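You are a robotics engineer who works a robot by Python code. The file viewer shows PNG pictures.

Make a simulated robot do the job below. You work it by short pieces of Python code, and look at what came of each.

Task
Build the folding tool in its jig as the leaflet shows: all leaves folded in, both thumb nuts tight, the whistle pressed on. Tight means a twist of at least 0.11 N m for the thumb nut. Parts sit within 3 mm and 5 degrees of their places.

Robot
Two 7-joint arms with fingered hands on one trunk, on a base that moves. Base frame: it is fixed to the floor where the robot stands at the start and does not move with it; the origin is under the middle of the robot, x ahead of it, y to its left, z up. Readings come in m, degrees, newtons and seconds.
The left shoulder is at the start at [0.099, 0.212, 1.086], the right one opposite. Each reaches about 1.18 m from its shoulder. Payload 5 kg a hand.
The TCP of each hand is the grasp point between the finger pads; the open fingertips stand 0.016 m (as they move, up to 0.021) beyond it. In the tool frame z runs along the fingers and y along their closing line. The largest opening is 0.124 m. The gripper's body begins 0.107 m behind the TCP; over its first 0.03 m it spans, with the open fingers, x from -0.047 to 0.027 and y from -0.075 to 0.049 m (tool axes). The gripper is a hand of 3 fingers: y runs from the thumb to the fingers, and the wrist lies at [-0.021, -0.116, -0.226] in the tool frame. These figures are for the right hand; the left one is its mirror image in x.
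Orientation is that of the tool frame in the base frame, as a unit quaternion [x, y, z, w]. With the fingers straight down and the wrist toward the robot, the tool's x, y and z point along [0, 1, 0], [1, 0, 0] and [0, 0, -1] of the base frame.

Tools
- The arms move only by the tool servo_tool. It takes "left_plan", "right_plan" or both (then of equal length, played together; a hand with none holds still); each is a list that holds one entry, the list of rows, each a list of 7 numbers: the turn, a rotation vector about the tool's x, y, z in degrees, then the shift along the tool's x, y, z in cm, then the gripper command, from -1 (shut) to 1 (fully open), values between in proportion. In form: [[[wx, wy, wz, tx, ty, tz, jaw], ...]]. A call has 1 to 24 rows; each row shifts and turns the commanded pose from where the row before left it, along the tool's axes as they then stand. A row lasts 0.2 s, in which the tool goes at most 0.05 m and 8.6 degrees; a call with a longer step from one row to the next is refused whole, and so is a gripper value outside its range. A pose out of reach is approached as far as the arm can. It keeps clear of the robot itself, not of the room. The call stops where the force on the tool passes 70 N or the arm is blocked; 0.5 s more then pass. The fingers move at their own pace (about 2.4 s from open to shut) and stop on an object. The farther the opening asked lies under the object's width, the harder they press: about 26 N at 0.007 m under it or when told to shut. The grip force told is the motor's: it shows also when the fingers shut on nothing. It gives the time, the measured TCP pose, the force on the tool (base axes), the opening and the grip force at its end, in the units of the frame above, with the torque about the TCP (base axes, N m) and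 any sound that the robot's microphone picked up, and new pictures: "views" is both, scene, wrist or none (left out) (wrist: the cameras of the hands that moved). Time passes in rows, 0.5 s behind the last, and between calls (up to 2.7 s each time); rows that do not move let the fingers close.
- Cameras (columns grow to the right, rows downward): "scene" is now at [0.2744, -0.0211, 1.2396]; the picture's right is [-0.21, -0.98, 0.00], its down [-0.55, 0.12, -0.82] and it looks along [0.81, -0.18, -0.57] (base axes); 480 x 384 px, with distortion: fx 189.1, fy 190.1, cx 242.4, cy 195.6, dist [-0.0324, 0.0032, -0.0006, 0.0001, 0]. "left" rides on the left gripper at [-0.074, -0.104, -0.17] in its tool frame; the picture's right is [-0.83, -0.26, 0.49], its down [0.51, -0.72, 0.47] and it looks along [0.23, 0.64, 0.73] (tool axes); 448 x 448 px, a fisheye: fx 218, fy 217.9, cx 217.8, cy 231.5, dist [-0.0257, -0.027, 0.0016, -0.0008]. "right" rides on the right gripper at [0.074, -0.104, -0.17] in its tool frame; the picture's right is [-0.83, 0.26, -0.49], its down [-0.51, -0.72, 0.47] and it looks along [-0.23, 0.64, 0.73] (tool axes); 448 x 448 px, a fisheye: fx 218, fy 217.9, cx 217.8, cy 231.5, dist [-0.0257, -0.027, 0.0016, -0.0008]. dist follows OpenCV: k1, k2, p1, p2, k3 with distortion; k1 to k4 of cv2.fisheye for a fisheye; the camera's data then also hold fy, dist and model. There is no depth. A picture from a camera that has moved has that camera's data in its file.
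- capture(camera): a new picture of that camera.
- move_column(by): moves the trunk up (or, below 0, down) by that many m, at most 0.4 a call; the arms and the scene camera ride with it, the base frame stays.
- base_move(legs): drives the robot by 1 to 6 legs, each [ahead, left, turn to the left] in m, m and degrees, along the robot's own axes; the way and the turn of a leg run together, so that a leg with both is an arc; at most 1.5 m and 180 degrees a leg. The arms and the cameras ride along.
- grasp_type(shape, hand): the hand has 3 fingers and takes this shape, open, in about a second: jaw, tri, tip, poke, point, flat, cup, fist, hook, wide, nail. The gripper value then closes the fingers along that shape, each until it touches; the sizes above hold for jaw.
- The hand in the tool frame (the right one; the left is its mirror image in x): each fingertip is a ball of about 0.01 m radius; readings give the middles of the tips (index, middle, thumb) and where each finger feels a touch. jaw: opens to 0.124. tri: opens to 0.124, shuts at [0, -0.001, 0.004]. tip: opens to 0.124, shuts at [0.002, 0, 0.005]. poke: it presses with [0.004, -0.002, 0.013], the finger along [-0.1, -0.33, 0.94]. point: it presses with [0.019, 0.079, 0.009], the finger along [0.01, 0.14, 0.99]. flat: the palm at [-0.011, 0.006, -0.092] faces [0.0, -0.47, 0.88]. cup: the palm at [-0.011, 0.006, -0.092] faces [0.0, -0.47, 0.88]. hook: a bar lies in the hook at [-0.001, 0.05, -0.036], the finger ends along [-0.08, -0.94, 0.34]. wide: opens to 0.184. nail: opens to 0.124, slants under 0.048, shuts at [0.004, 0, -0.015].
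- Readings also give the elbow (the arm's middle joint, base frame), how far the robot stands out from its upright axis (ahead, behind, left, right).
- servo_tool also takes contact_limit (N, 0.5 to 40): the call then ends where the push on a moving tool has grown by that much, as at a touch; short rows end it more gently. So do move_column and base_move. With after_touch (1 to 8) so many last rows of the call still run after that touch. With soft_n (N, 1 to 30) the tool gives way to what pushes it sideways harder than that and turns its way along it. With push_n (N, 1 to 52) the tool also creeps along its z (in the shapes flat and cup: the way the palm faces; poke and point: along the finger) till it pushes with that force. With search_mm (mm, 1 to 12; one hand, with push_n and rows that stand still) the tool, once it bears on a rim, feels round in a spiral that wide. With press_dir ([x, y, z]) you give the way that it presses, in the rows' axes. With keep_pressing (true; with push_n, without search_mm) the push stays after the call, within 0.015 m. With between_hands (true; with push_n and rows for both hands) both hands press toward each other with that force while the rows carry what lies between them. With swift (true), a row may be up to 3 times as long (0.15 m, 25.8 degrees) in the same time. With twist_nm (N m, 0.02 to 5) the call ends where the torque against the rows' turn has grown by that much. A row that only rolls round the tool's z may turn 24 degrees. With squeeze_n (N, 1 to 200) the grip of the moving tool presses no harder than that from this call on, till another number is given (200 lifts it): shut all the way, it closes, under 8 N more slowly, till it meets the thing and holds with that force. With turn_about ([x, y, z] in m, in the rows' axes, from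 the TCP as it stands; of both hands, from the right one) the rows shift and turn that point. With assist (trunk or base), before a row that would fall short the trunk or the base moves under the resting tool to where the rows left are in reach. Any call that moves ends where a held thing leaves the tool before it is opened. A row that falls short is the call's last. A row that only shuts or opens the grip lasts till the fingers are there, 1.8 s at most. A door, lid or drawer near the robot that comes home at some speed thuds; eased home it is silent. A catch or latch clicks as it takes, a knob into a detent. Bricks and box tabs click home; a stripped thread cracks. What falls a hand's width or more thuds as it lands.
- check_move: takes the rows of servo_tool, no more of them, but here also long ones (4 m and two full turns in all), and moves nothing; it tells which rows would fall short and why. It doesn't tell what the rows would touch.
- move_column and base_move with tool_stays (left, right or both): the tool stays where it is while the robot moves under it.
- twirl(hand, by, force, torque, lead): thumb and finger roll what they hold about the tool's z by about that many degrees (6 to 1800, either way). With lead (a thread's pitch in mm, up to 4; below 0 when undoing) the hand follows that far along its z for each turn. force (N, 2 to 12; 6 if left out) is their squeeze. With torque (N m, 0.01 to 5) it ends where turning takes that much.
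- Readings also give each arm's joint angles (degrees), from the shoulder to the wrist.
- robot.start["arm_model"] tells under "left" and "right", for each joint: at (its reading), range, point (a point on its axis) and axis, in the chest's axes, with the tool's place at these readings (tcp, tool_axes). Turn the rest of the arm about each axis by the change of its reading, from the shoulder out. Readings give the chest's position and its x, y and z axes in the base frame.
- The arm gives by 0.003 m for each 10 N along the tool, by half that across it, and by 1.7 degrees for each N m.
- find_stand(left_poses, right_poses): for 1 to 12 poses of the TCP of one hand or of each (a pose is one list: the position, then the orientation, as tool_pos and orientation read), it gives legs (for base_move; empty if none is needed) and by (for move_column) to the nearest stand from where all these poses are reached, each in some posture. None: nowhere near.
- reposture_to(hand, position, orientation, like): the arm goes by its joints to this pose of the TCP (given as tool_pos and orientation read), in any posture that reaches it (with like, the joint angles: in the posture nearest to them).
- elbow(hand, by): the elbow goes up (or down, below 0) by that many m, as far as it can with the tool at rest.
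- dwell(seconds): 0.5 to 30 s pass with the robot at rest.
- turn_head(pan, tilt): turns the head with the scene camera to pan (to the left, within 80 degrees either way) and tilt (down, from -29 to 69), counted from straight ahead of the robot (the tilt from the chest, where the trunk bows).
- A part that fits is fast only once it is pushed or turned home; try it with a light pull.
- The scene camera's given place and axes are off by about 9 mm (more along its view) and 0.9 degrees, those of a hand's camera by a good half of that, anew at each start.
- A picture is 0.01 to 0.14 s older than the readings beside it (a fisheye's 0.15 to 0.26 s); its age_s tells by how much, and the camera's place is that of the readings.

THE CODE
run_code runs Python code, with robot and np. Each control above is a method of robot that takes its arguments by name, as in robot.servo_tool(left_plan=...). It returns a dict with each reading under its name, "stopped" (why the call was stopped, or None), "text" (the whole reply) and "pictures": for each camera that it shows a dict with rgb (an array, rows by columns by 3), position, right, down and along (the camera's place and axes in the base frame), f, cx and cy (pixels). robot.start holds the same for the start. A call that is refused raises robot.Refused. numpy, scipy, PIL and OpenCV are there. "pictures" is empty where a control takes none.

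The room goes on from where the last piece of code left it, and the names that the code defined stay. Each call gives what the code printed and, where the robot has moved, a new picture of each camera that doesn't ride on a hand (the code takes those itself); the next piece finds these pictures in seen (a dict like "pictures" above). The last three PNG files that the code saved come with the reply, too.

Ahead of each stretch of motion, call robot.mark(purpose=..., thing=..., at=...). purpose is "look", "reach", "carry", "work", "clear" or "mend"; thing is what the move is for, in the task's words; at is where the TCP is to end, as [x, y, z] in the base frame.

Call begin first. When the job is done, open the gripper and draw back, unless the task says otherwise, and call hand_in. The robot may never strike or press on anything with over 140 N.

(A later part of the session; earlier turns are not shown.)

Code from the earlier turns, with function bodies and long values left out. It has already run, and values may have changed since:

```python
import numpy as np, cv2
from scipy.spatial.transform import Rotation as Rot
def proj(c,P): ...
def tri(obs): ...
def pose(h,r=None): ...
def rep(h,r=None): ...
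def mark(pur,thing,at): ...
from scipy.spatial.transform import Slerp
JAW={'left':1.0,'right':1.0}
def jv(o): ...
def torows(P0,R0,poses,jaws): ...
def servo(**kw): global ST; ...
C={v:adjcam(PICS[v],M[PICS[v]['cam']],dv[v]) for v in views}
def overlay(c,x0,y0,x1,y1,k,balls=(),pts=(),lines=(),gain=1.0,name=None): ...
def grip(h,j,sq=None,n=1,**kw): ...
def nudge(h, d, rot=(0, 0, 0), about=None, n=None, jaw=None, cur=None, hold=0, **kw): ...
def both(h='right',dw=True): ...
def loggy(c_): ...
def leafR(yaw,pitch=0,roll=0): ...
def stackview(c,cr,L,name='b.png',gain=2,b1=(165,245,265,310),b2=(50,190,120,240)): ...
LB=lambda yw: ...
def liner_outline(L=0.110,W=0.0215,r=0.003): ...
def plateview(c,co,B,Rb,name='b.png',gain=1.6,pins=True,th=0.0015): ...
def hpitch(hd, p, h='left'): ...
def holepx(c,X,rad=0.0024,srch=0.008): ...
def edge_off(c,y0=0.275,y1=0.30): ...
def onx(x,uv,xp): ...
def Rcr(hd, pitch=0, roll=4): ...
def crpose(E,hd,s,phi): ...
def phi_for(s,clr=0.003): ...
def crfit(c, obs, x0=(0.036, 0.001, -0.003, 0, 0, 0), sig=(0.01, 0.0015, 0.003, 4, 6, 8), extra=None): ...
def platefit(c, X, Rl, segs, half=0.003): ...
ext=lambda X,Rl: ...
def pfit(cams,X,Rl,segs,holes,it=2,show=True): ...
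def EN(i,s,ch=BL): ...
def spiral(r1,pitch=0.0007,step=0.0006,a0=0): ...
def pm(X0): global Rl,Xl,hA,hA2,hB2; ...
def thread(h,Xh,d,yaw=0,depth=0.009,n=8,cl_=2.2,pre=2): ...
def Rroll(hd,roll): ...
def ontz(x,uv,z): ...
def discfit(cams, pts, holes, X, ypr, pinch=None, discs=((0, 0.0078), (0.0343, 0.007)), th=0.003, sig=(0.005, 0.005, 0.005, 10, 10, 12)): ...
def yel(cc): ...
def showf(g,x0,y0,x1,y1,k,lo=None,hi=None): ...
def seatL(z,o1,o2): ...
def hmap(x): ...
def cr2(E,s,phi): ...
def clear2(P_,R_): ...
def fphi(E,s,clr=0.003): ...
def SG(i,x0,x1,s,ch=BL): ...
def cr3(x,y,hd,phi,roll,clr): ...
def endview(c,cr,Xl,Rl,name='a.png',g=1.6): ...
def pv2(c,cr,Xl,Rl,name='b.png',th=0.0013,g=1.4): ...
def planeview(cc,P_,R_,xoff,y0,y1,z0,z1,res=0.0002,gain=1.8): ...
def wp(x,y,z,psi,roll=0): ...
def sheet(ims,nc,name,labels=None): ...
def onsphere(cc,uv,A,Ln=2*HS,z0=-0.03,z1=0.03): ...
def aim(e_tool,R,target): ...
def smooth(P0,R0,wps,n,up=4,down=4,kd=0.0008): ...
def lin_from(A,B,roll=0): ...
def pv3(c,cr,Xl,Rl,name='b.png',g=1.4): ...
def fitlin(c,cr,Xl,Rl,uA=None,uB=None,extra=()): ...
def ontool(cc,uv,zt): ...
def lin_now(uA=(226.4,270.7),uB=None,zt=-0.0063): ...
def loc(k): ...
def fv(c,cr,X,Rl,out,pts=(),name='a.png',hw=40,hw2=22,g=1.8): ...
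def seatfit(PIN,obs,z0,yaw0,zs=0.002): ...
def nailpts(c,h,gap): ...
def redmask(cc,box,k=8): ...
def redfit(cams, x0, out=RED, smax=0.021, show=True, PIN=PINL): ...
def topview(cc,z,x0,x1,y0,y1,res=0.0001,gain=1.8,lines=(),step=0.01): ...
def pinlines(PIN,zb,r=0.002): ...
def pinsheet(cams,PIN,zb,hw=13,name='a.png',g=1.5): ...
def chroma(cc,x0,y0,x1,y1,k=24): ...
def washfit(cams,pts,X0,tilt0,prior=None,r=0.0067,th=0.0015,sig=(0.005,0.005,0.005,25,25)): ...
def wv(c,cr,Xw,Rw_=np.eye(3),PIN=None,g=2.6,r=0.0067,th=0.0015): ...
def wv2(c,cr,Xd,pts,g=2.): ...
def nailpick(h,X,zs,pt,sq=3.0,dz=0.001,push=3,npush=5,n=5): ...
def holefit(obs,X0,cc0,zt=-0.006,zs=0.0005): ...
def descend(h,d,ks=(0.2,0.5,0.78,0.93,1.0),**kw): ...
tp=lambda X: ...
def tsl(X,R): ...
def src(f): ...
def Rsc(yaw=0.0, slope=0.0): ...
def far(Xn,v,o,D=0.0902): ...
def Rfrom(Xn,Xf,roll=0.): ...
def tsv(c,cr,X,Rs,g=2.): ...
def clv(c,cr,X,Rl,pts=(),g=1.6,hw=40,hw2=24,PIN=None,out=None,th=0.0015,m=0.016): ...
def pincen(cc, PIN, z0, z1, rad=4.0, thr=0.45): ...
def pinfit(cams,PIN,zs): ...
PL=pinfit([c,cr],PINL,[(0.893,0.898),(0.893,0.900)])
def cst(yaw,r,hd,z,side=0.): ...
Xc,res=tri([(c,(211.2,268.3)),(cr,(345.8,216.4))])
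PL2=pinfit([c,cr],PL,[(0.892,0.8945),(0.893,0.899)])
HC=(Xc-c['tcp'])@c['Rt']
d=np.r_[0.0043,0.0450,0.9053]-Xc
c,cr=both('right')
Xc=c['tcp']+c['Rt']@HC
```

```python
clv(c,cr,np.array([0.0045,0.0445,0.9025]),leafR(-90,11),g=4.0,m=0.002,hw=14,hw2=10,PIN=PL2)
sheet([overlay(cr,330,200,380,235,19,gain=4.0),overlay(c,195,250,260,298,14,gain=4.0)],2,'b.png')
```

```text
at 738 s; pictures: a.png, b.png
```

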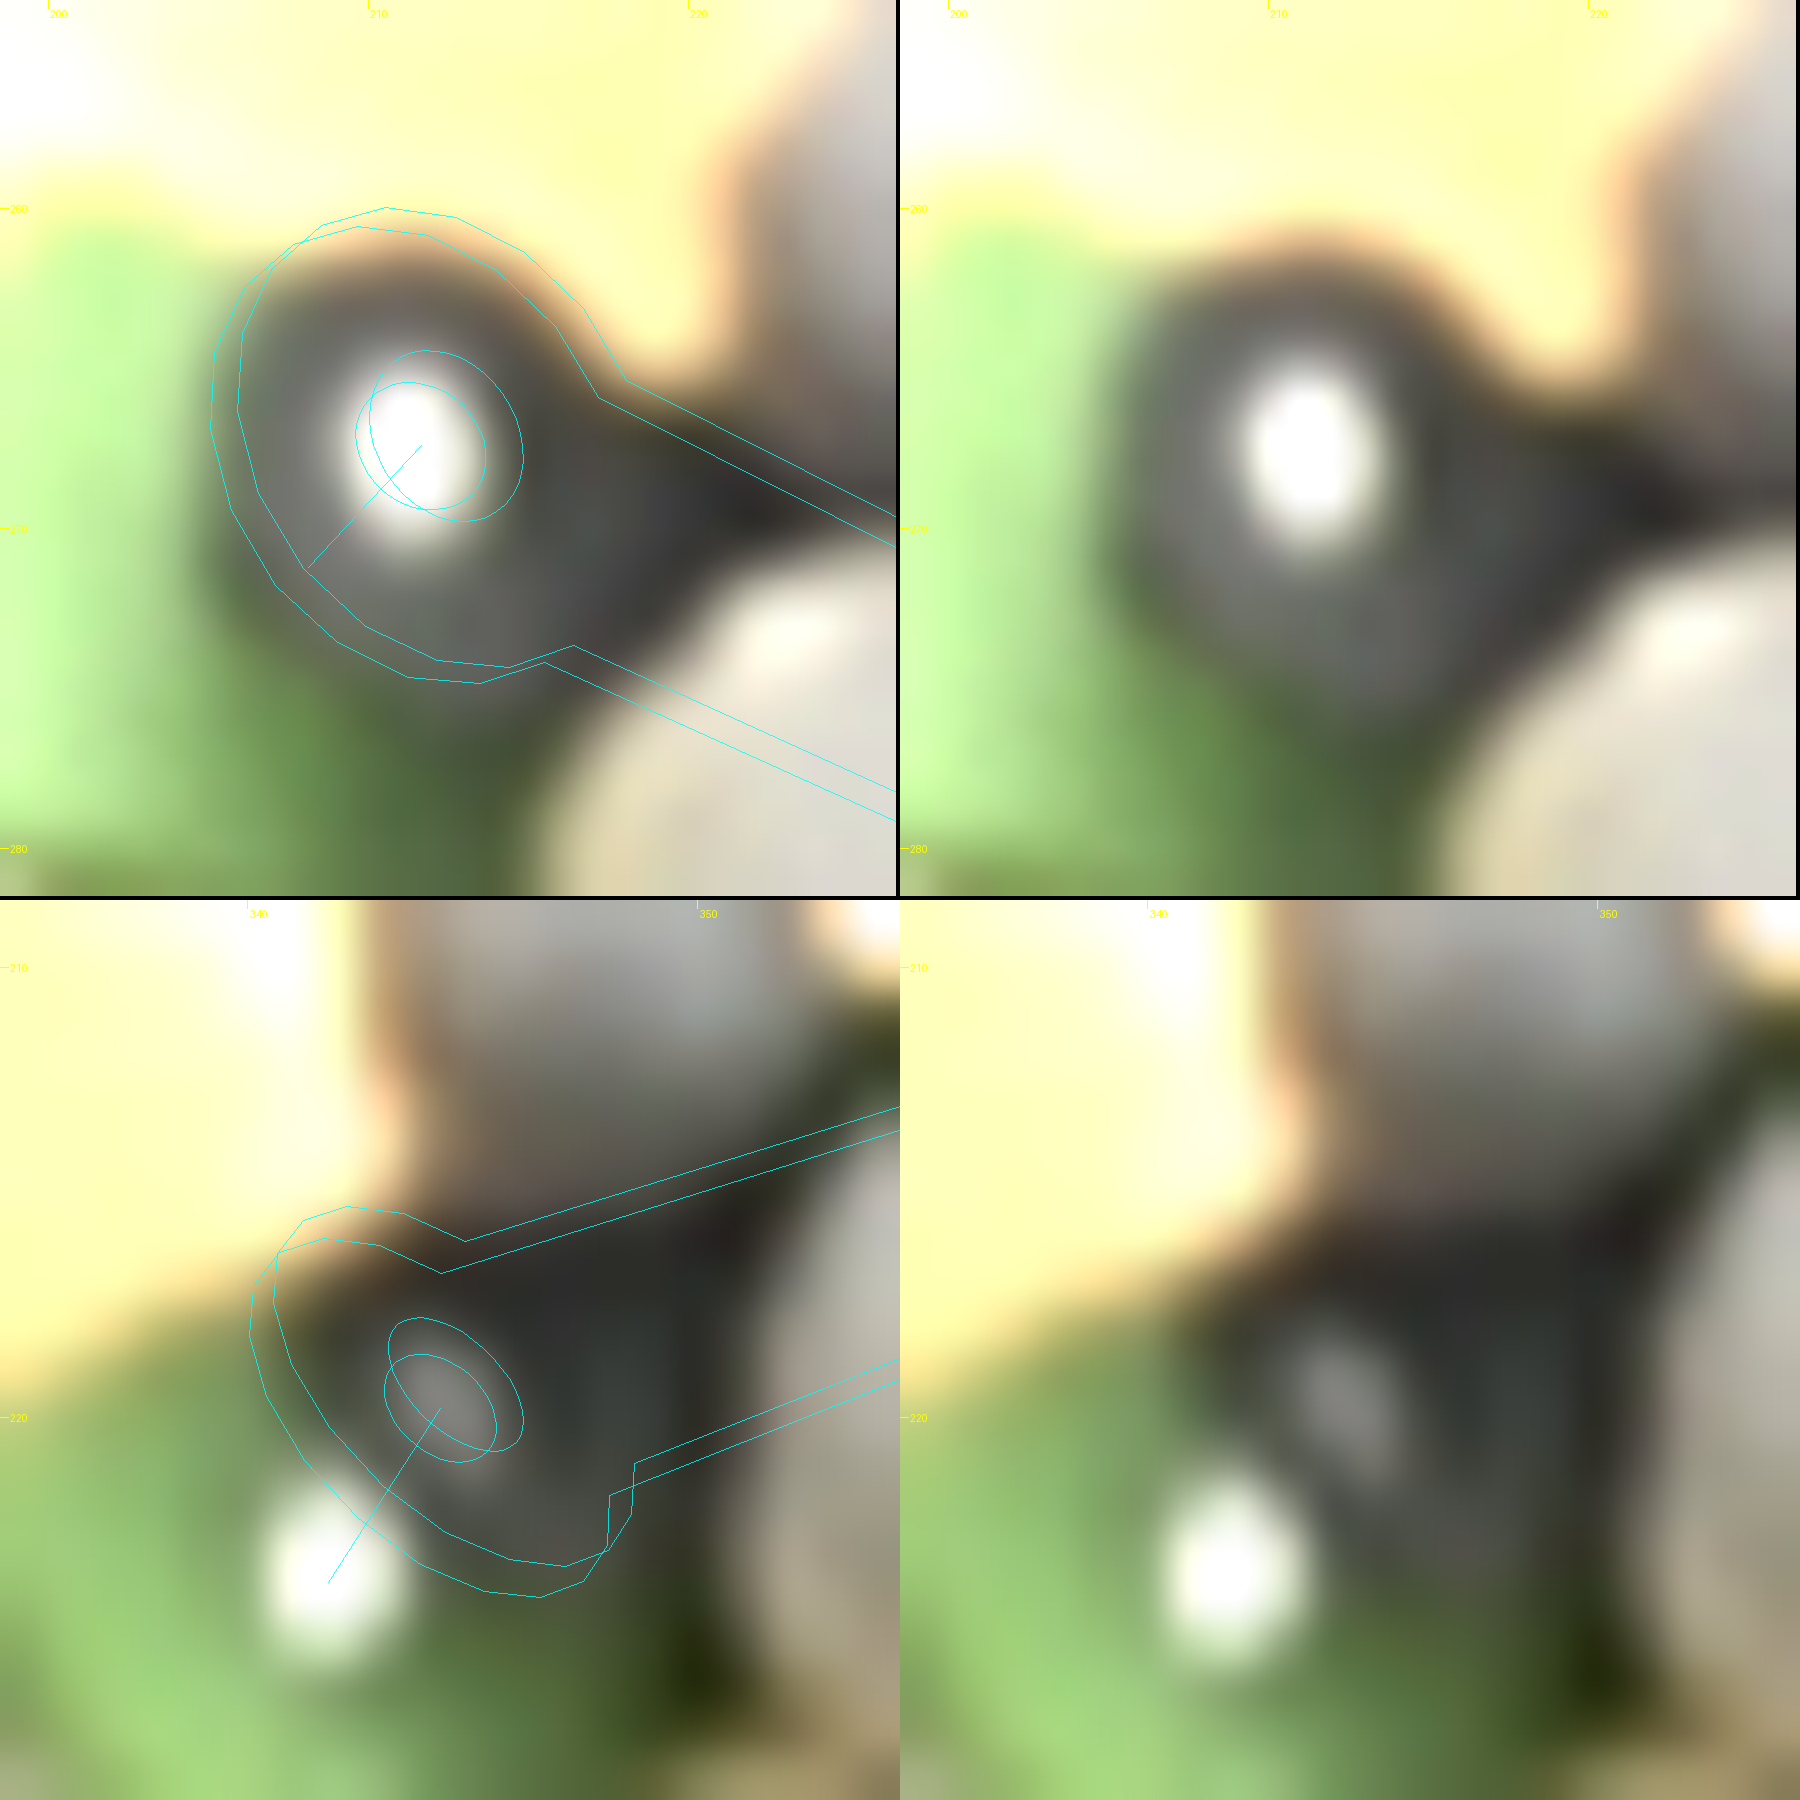

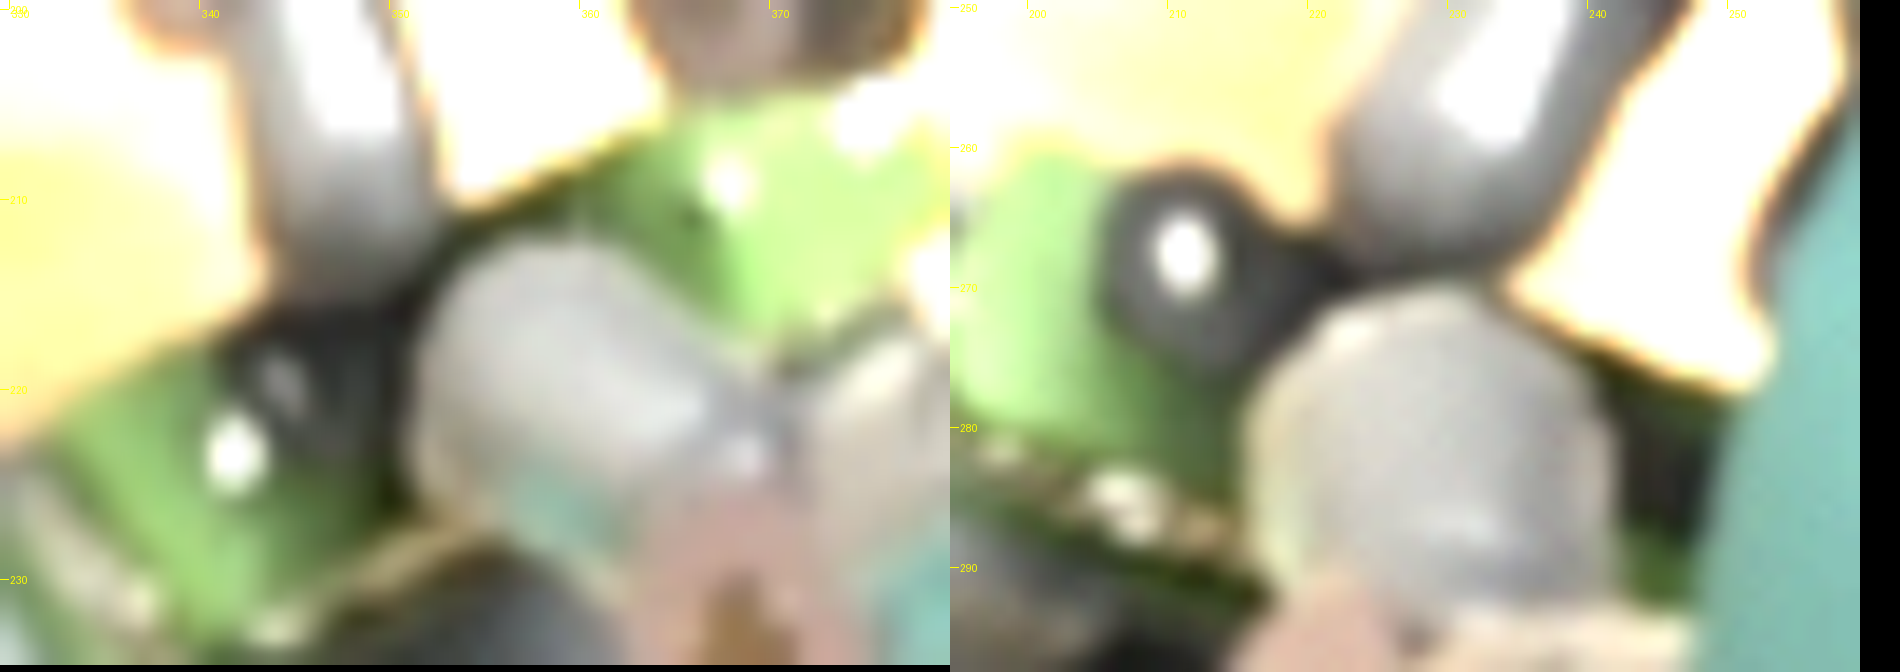

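```python
P0,R0=pose('right')
mark('carry','black clip',P0+[0,0.0009,-0.0026])
ps=[(P0+np.array(v),R0) for v in([0,0.0005,0.0002],[0,0.0009,0.0002],[0,0.0009,-0.0005],[0,0.0009,-0.0012],[0,0.0008,-0.0019],[0,0.0007,-0.0026])]
r=servo(right_plan=[torows(P0,R0,ps,[-1.]*6)],contact_limit=1.8);rep('right')
c,cr=both('right')
clv(c,cr,np.array([0.0044,0.045,0.8975]),leafR(-90,5),g=3.0,m=0.016,hw=30,hw2=19,PIN=PL2)
```

```text
right t 739.3 P [0.0052 0.0276 0.8887] hd -5.2 z [ 0.021  0.124 -0.992] F [-1.5  0.8  0.2] M [-0.026  0.011 -0.01 ] open 0.003 g 3.2 q [83.5, 31.0, -68.4, 121.6, 28.5, -95.3, 81.7] stop None
touch [[0.0003, 0.003, -0.0065], None, [-0.0013, -0.0062, -0.0062]] tips [[0.0062, 0.01, -0.0139], [0.0032, -0.0137, -0.017]] open 0.003 meanF [-0.   0.2  0. ]
R273 leaf pts 73 rms 0.1 {'jsL': [-0.1, -0.6], 'nutL': [-0.0, 0.1]} d [1.43 1.06 0.37] [0.06 0.01 0.09] tcp [0.0054 0.0274 0.8886]
L273 leaf pts 92 rms 0.09 {'jsL': [-0.2, -0.1], 'nutL': [0.0, -0.2]} d [ 1.02 -0.17 -0.15] [0.03 0.04 0.07] tcp [-0.0007  0.2332  0.914 ]
at 740 s; pictures: scene, a.png
```

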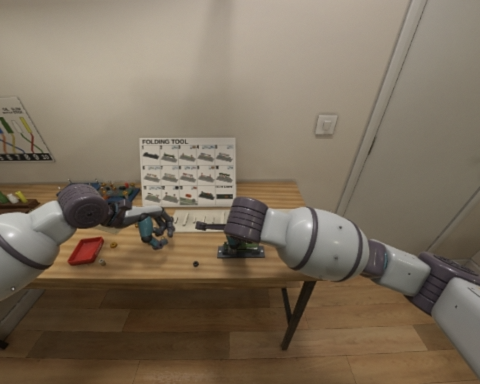

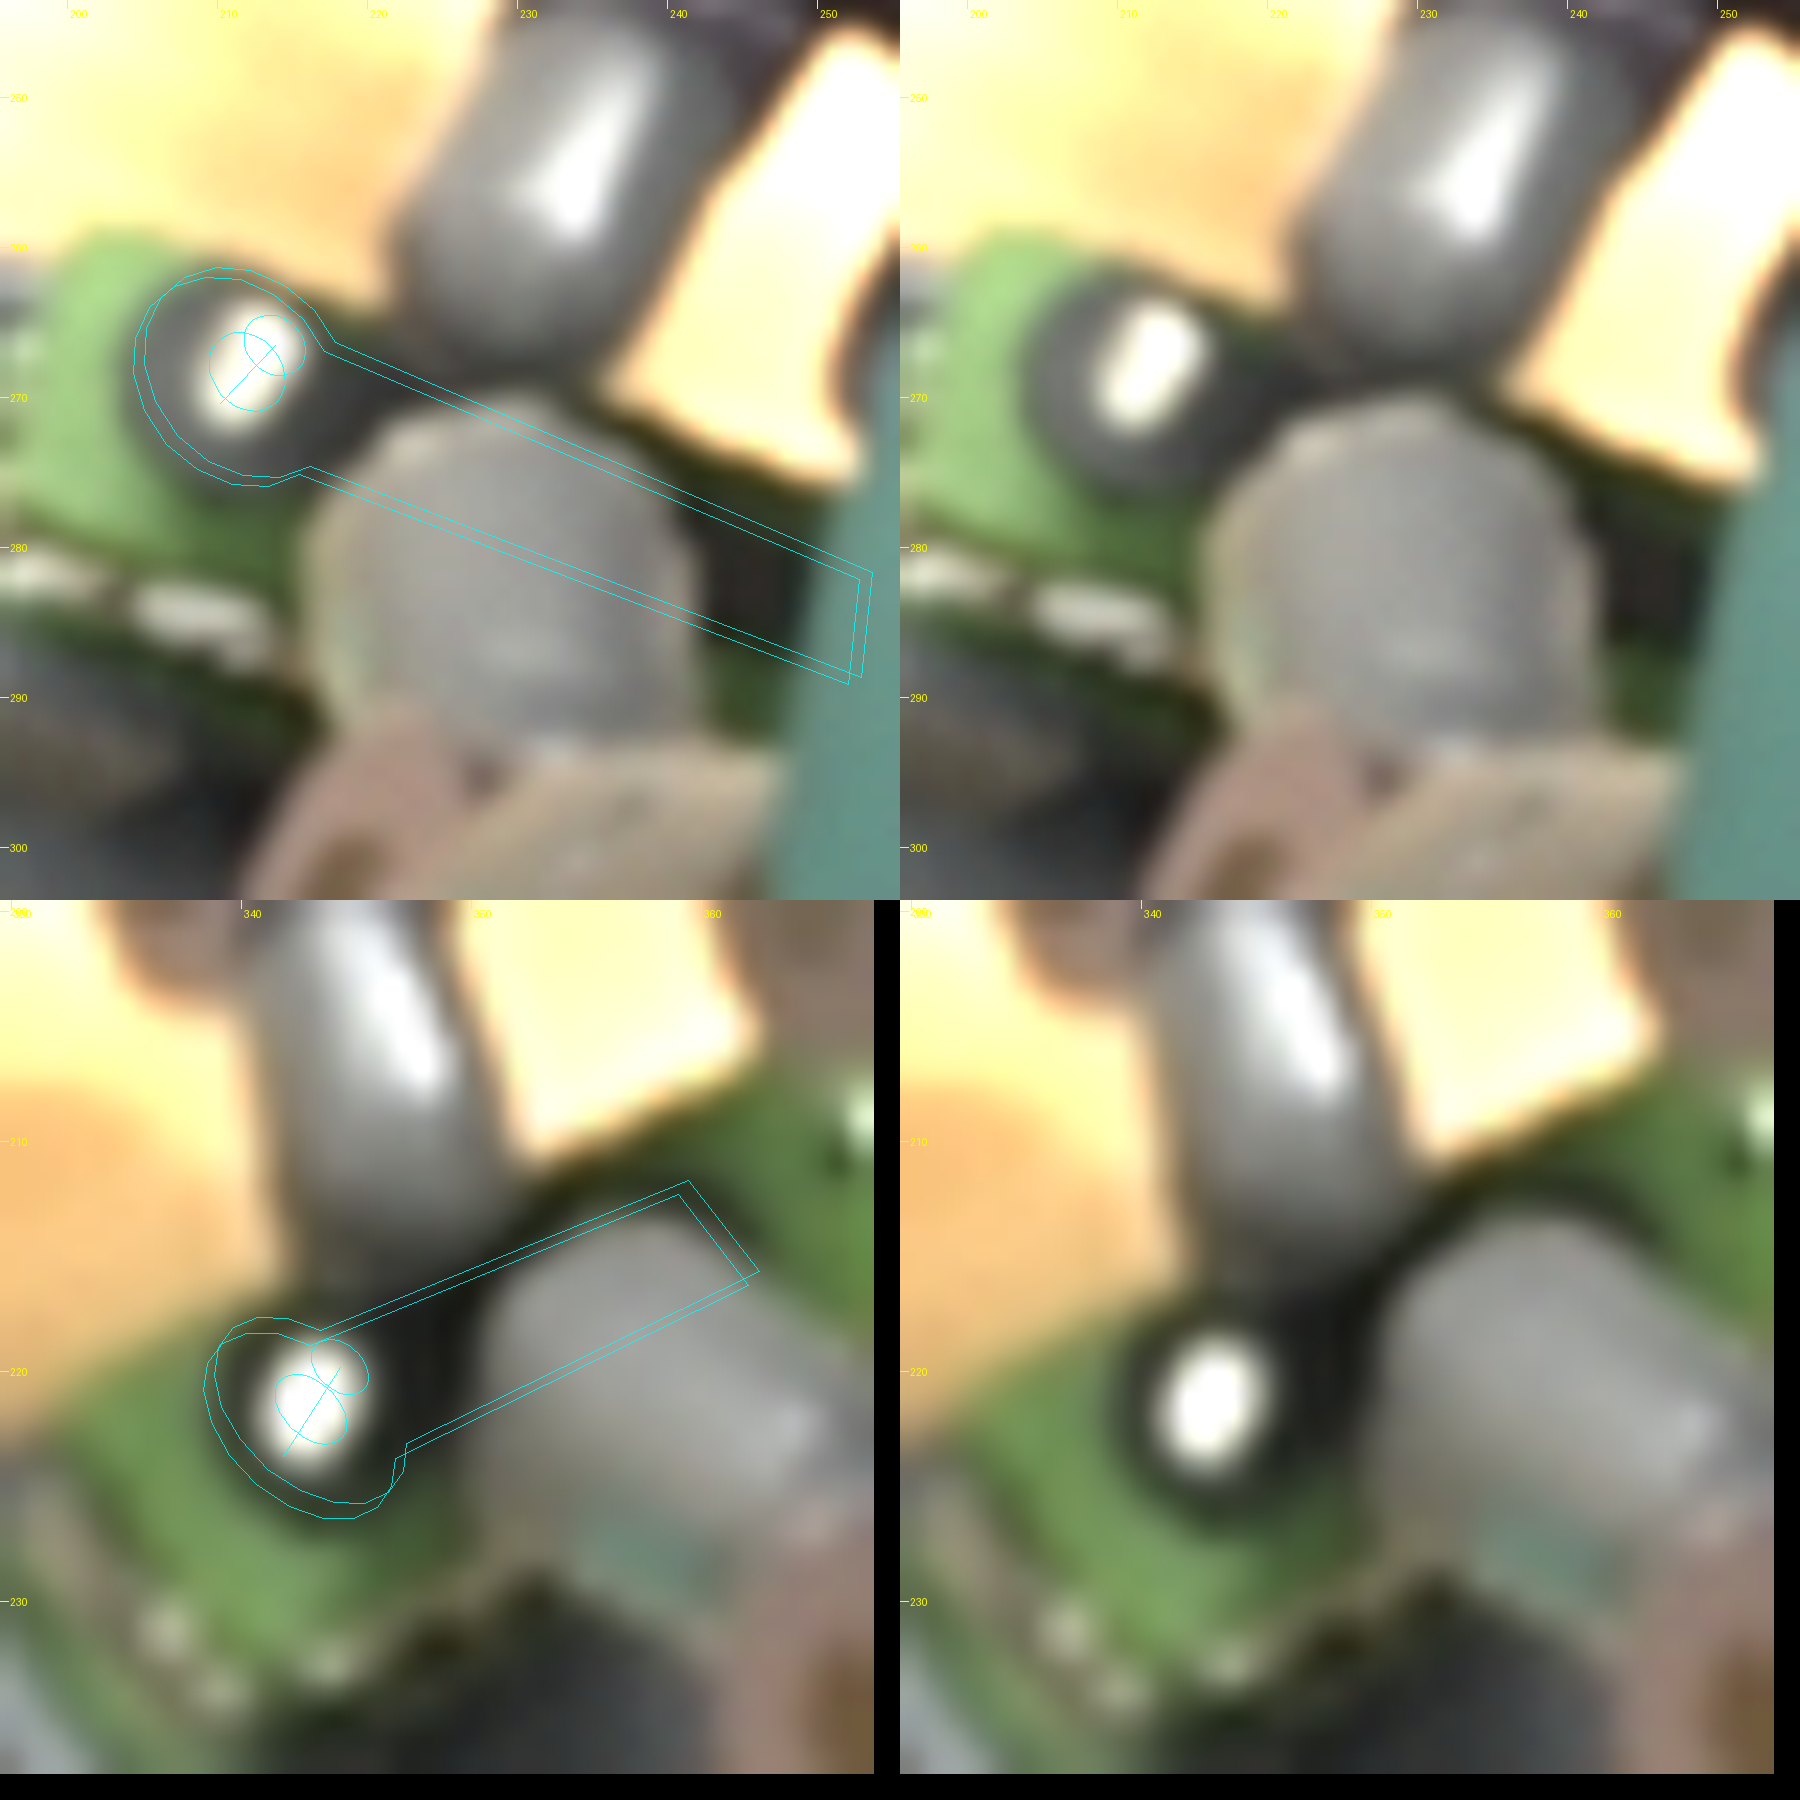

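```python
mark('clear','black clip',pose('right')[0])
r=grip('right',jv(0.013),n=1)
c,cr=both('right')
clv(c,cr,np.array([0.0044,0.0453,0.8935]),leafR(-90),g=3.0,m=0.018,hw=32,hw2=19,PIN=PL2)
```

```text
right t 741.1 P [0.0052 0.0275 0.8887] hd -5.2 z [ 0.021  0.124 -0.992] F [-0.6  0.6 -0.2] M [-0.011  0.028  0.   ] open 0.0127 g 0.0 q [83.5, 31.0, -68.4, 121.6, 28.5, -95.3, 81.7] stop None
   tips [[0.0054, 0.0162, -0.0141], [-0.013, -0.0049, -0.0573], [0.0035, -0.017, -0.0175]] []
touch None tips [[0.0054, 0.0162, -0.0141], [0.0035, -0.017, -0.0175]] open 0.0129 meanF [ 0.2 -0.2 -0.1]
R274 leaf pts 73 rms 0.11 {'jsL': [-0.0, -0.6], 'nutL': [-0.0, 0.1]} d [1.37 1.04 0.41] [0.06 0.02 0.09] tcp [0.0053 0.0274 0.8886]
L274 leaf pts 92 rms 0.09 {'jsL': [-0.2, -0.1], 'nutL': [0.0, -0.2]} d [ 1.02 -0.18 -0.15] [0.03 0.04 0.07] tcp [-0.0007  0.2332  0.914 ]
at 742 s; pictures: scene, a.png
```

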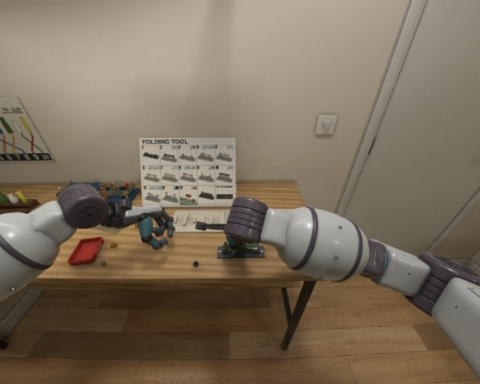

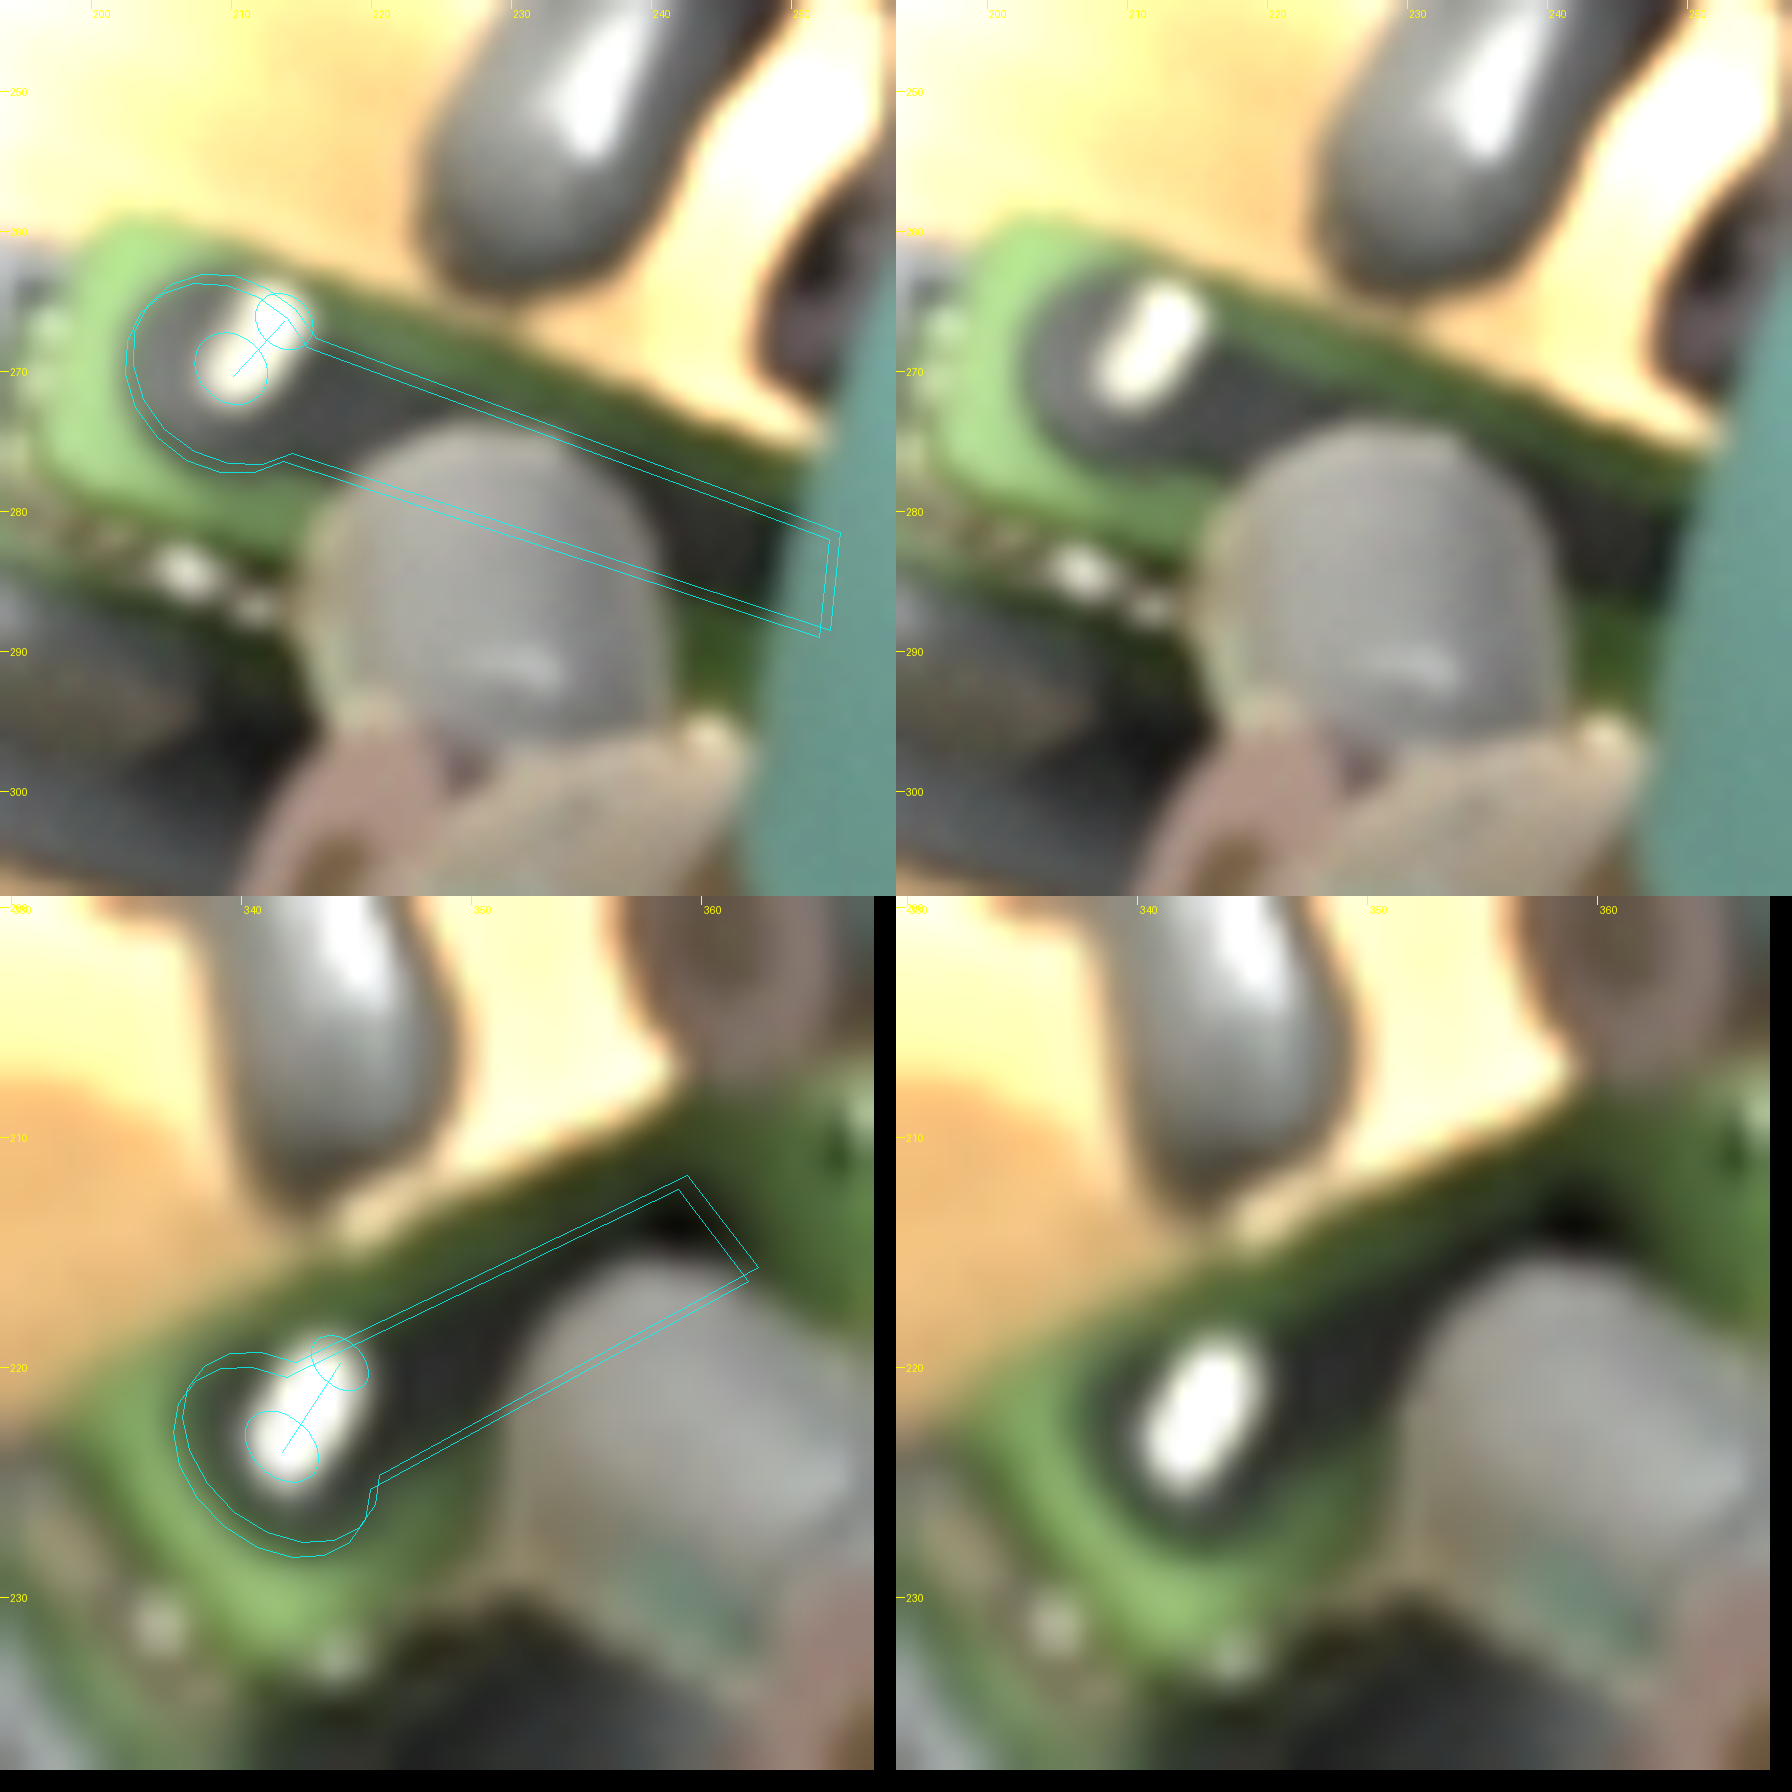

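```python
def Rrp(hd,roll,pitch): return Rroll(hd,roll)@Rot.from_euler('y',pitch,degrees=True).as_matrix()
Xr=np.array([0.1958,0.0218,0.8556])
P0,R0=pose('right');R1=Rrp(88.5,1.5,4);P1=Xr+[0,0,0.013]-R1@np.array([0.009,-0.0012,-0.0053]);print(P1)
sl=Slerp([0,1],Rot.from_matrix([R0,R1]))
wps=[(P0+[0,0,0.02],sl(0.01).as_matrix()),(np.array([0.10,0.026,0.922]),sl(0.55).as_matrix()),(P1+[-0.006,0,0.018],sl(0.97).as_matrix()),(P1,R1)]
ps=smooth(P0,R0,wps,20,up=3,down=4,kd=0.0016)
JC=jv(0.0175);j0=JAW['right'];JAW['right']=JC
rows=torows(P0,R0,ps,[j0]*4+[JC]*16);print(np.linalg.norm(np.array(rows)[:,:3],axis=1).max(),np.round(rows[:3],2))
mark('reach','silver ring',P1)
r=servo(right_plan=[rows]);rep('right');print(((pose('right')[0]-P1)*1000).round(1))
c,cr=both('right')
sheet([topview(c,0.8556,0.175,0.235,-0.01,0.05,res=0.00007,gain=1.6),topview(cr,0.8556,0.175,0.235,-0.01,0.05,res=0.00007,gain=1.6)],2,'a.png')
sheet([topview(cr,0.8945,-0.025,0.035,-0.07,0.07,res=0.0001,gain=2)],1,'b.png')
```

```text
[0.2044 0.0229 0.8627]
8.293366750488293 [[ 0.02 -0.   -0.25  0.08  0.01 -0.63 -0.79]
 [ 0.04 -0.   -0.45  0.14  0.01 -1.09 -0.79]
 [ 0.58 -0.05 -6.4   0.1   0.25 -0.63 -0.79]]
right t 745.9 P [0.2033 0.0233 0.8652] hd 88.6 z [-0.069  0.024 -0.997] F [0.3 0.2 0.4] M [ 0.013 -0.006  0.02 ] open 0.0157 g 0.0 q [95.6, 18.4, -64.3, 60.2, 95.8, -74.4, -55.0] stop None
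[-1.1  0.4  2.5]
touch None tips [[0.005, 0.0189, -0.0137], [0.0027, -0.0189, -0.0166]] open 0.0157 meanF [-0.1  0.2 -0.3]
R275 leaf pts 25 rms 0.11 {'nutL': [-0.1, -0.1]} d [ 0.25 -0.43 -0.38] [0.01 0.1  0.02] tcp [0.2044 0.0222 0.8647]
L275 leaf pts 91 rms 0.09 {'jsL': [-0.3, -0.1], 'nutL': [0.1, -0.1]} d [ 1.15 -0.13 -0.22] [0.03 0.03 0.08] tcp [-0.0007  0.2332  0.9139]
at 746 s; pictures: scene, a.png, b.png
```

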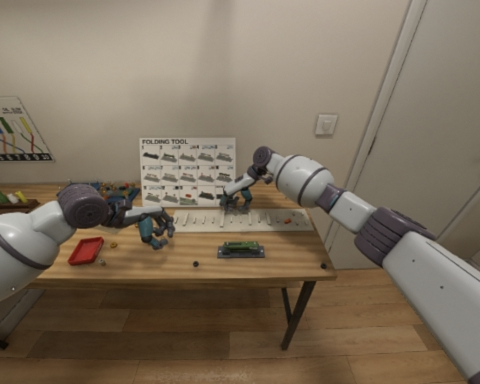

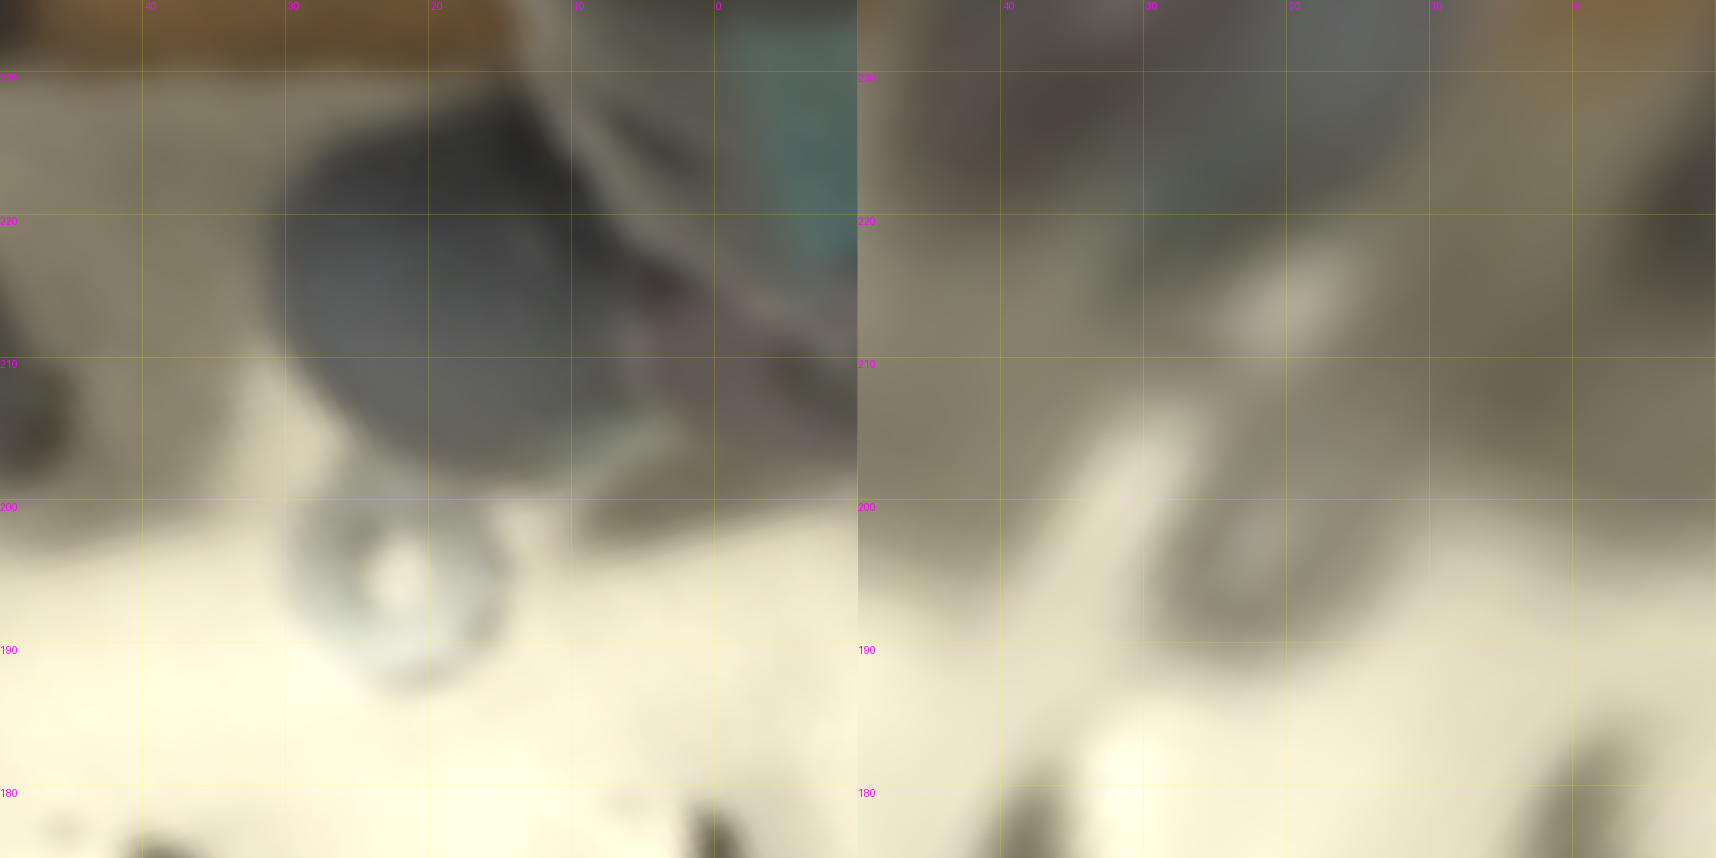

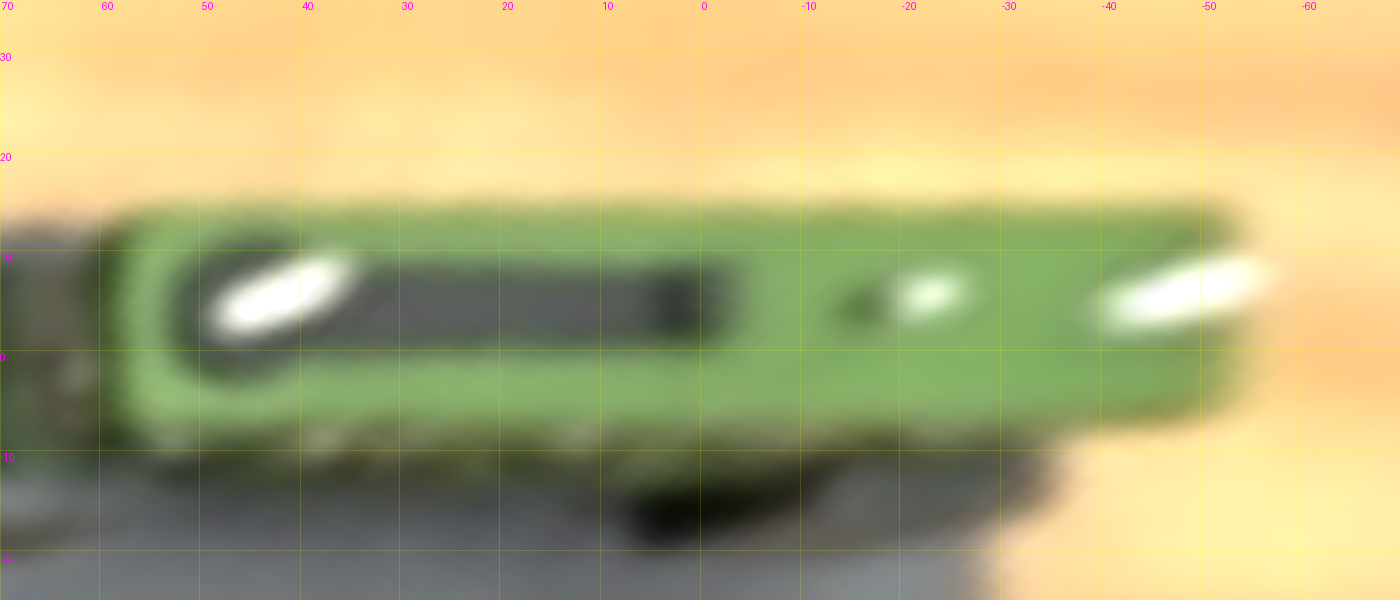

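```python
Xm=np.array([0.204,0.0215,0.8556]);cand=[]
for k,cc in C.items():
    try:
        u=proj(cc,Xm)
        if np.linalg.norm(u-[218,231])<190 and (Xm-cc['position'])@cc['along']>0: cand.append((np.linalg.norm(Xm-cc['position'])/max(0.3,(cc['position'][2]-Xm[2])/np.linalg.norm(Xm-cc['position'])),k))
    except Exception as e: pass
cand.sort();print([(round(a,3),k) for a,k in cand[:40]])
ks=[k for a,k in cand[:36:3]]
sheet([topview(C[k],0.8556,0.18,0.23,0.0,0.045,res=0.00011,gain=1.3) for k in ks],4,'a.png',labels=ks)
```

```text
[(np.float64(0.209), 'L150'), (np.float64(0.232), 'L140'), (np.float64(0.234), 'L139'), (np.float64(0.24), 'L138'), (np.float64(0.242), 'L60'), (np.float64(0.245), 'L59'), (np.float64(0.251), 'L58'), (np.float64(0.256), 'R248'), (np.float64(0.256), 'R247'), (np.float64(0.258), 'R249'), (np.float64(0.265), 'R246'), (np.float64(0.266), 'L61'), (np.float64(0.268), 'R275'), (np.float64(0.269), 'R251'), (np.float64(0.269), 'R250'), (np.float64(0.272), 'L141'), (np.float64(0.274), 'L143'), (np.float64(0.275), 'L142'), (np.float64(0.276), 'R252'), (np.float64(0.28), 'L167'), (np.float64(0.28), 'L170'), (np.float64(0.28), 'L169'), (np.float64(0.28), 'L168'), (np.float64(0.282), 'R206'), (np.float64(0.286), 'L166'), (np.float64(0.286), 'L126'), (np.float64(0.287), 'R8'), (np.float64(0.287), 'R7'), (np.float64(0.288), 'L125'), (np.float64(0.29), 'L172'), (np.float64(0.29), 'L171'), (np.float64(0.292), 'R6'), (np.float64(0.297), 'R9'), (np.float64(0.309), 'R205'), (np.float64(0.309), 'R204'), (np.float64(0.313), 'R5'), (np.float64(0.316), 'R4'), (np.float64(0.324), 'L148'), (np.float64(0.325), 'L149'), (np.float64(0.33), 'L157')]
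at 746 s; pictures: a.png
```

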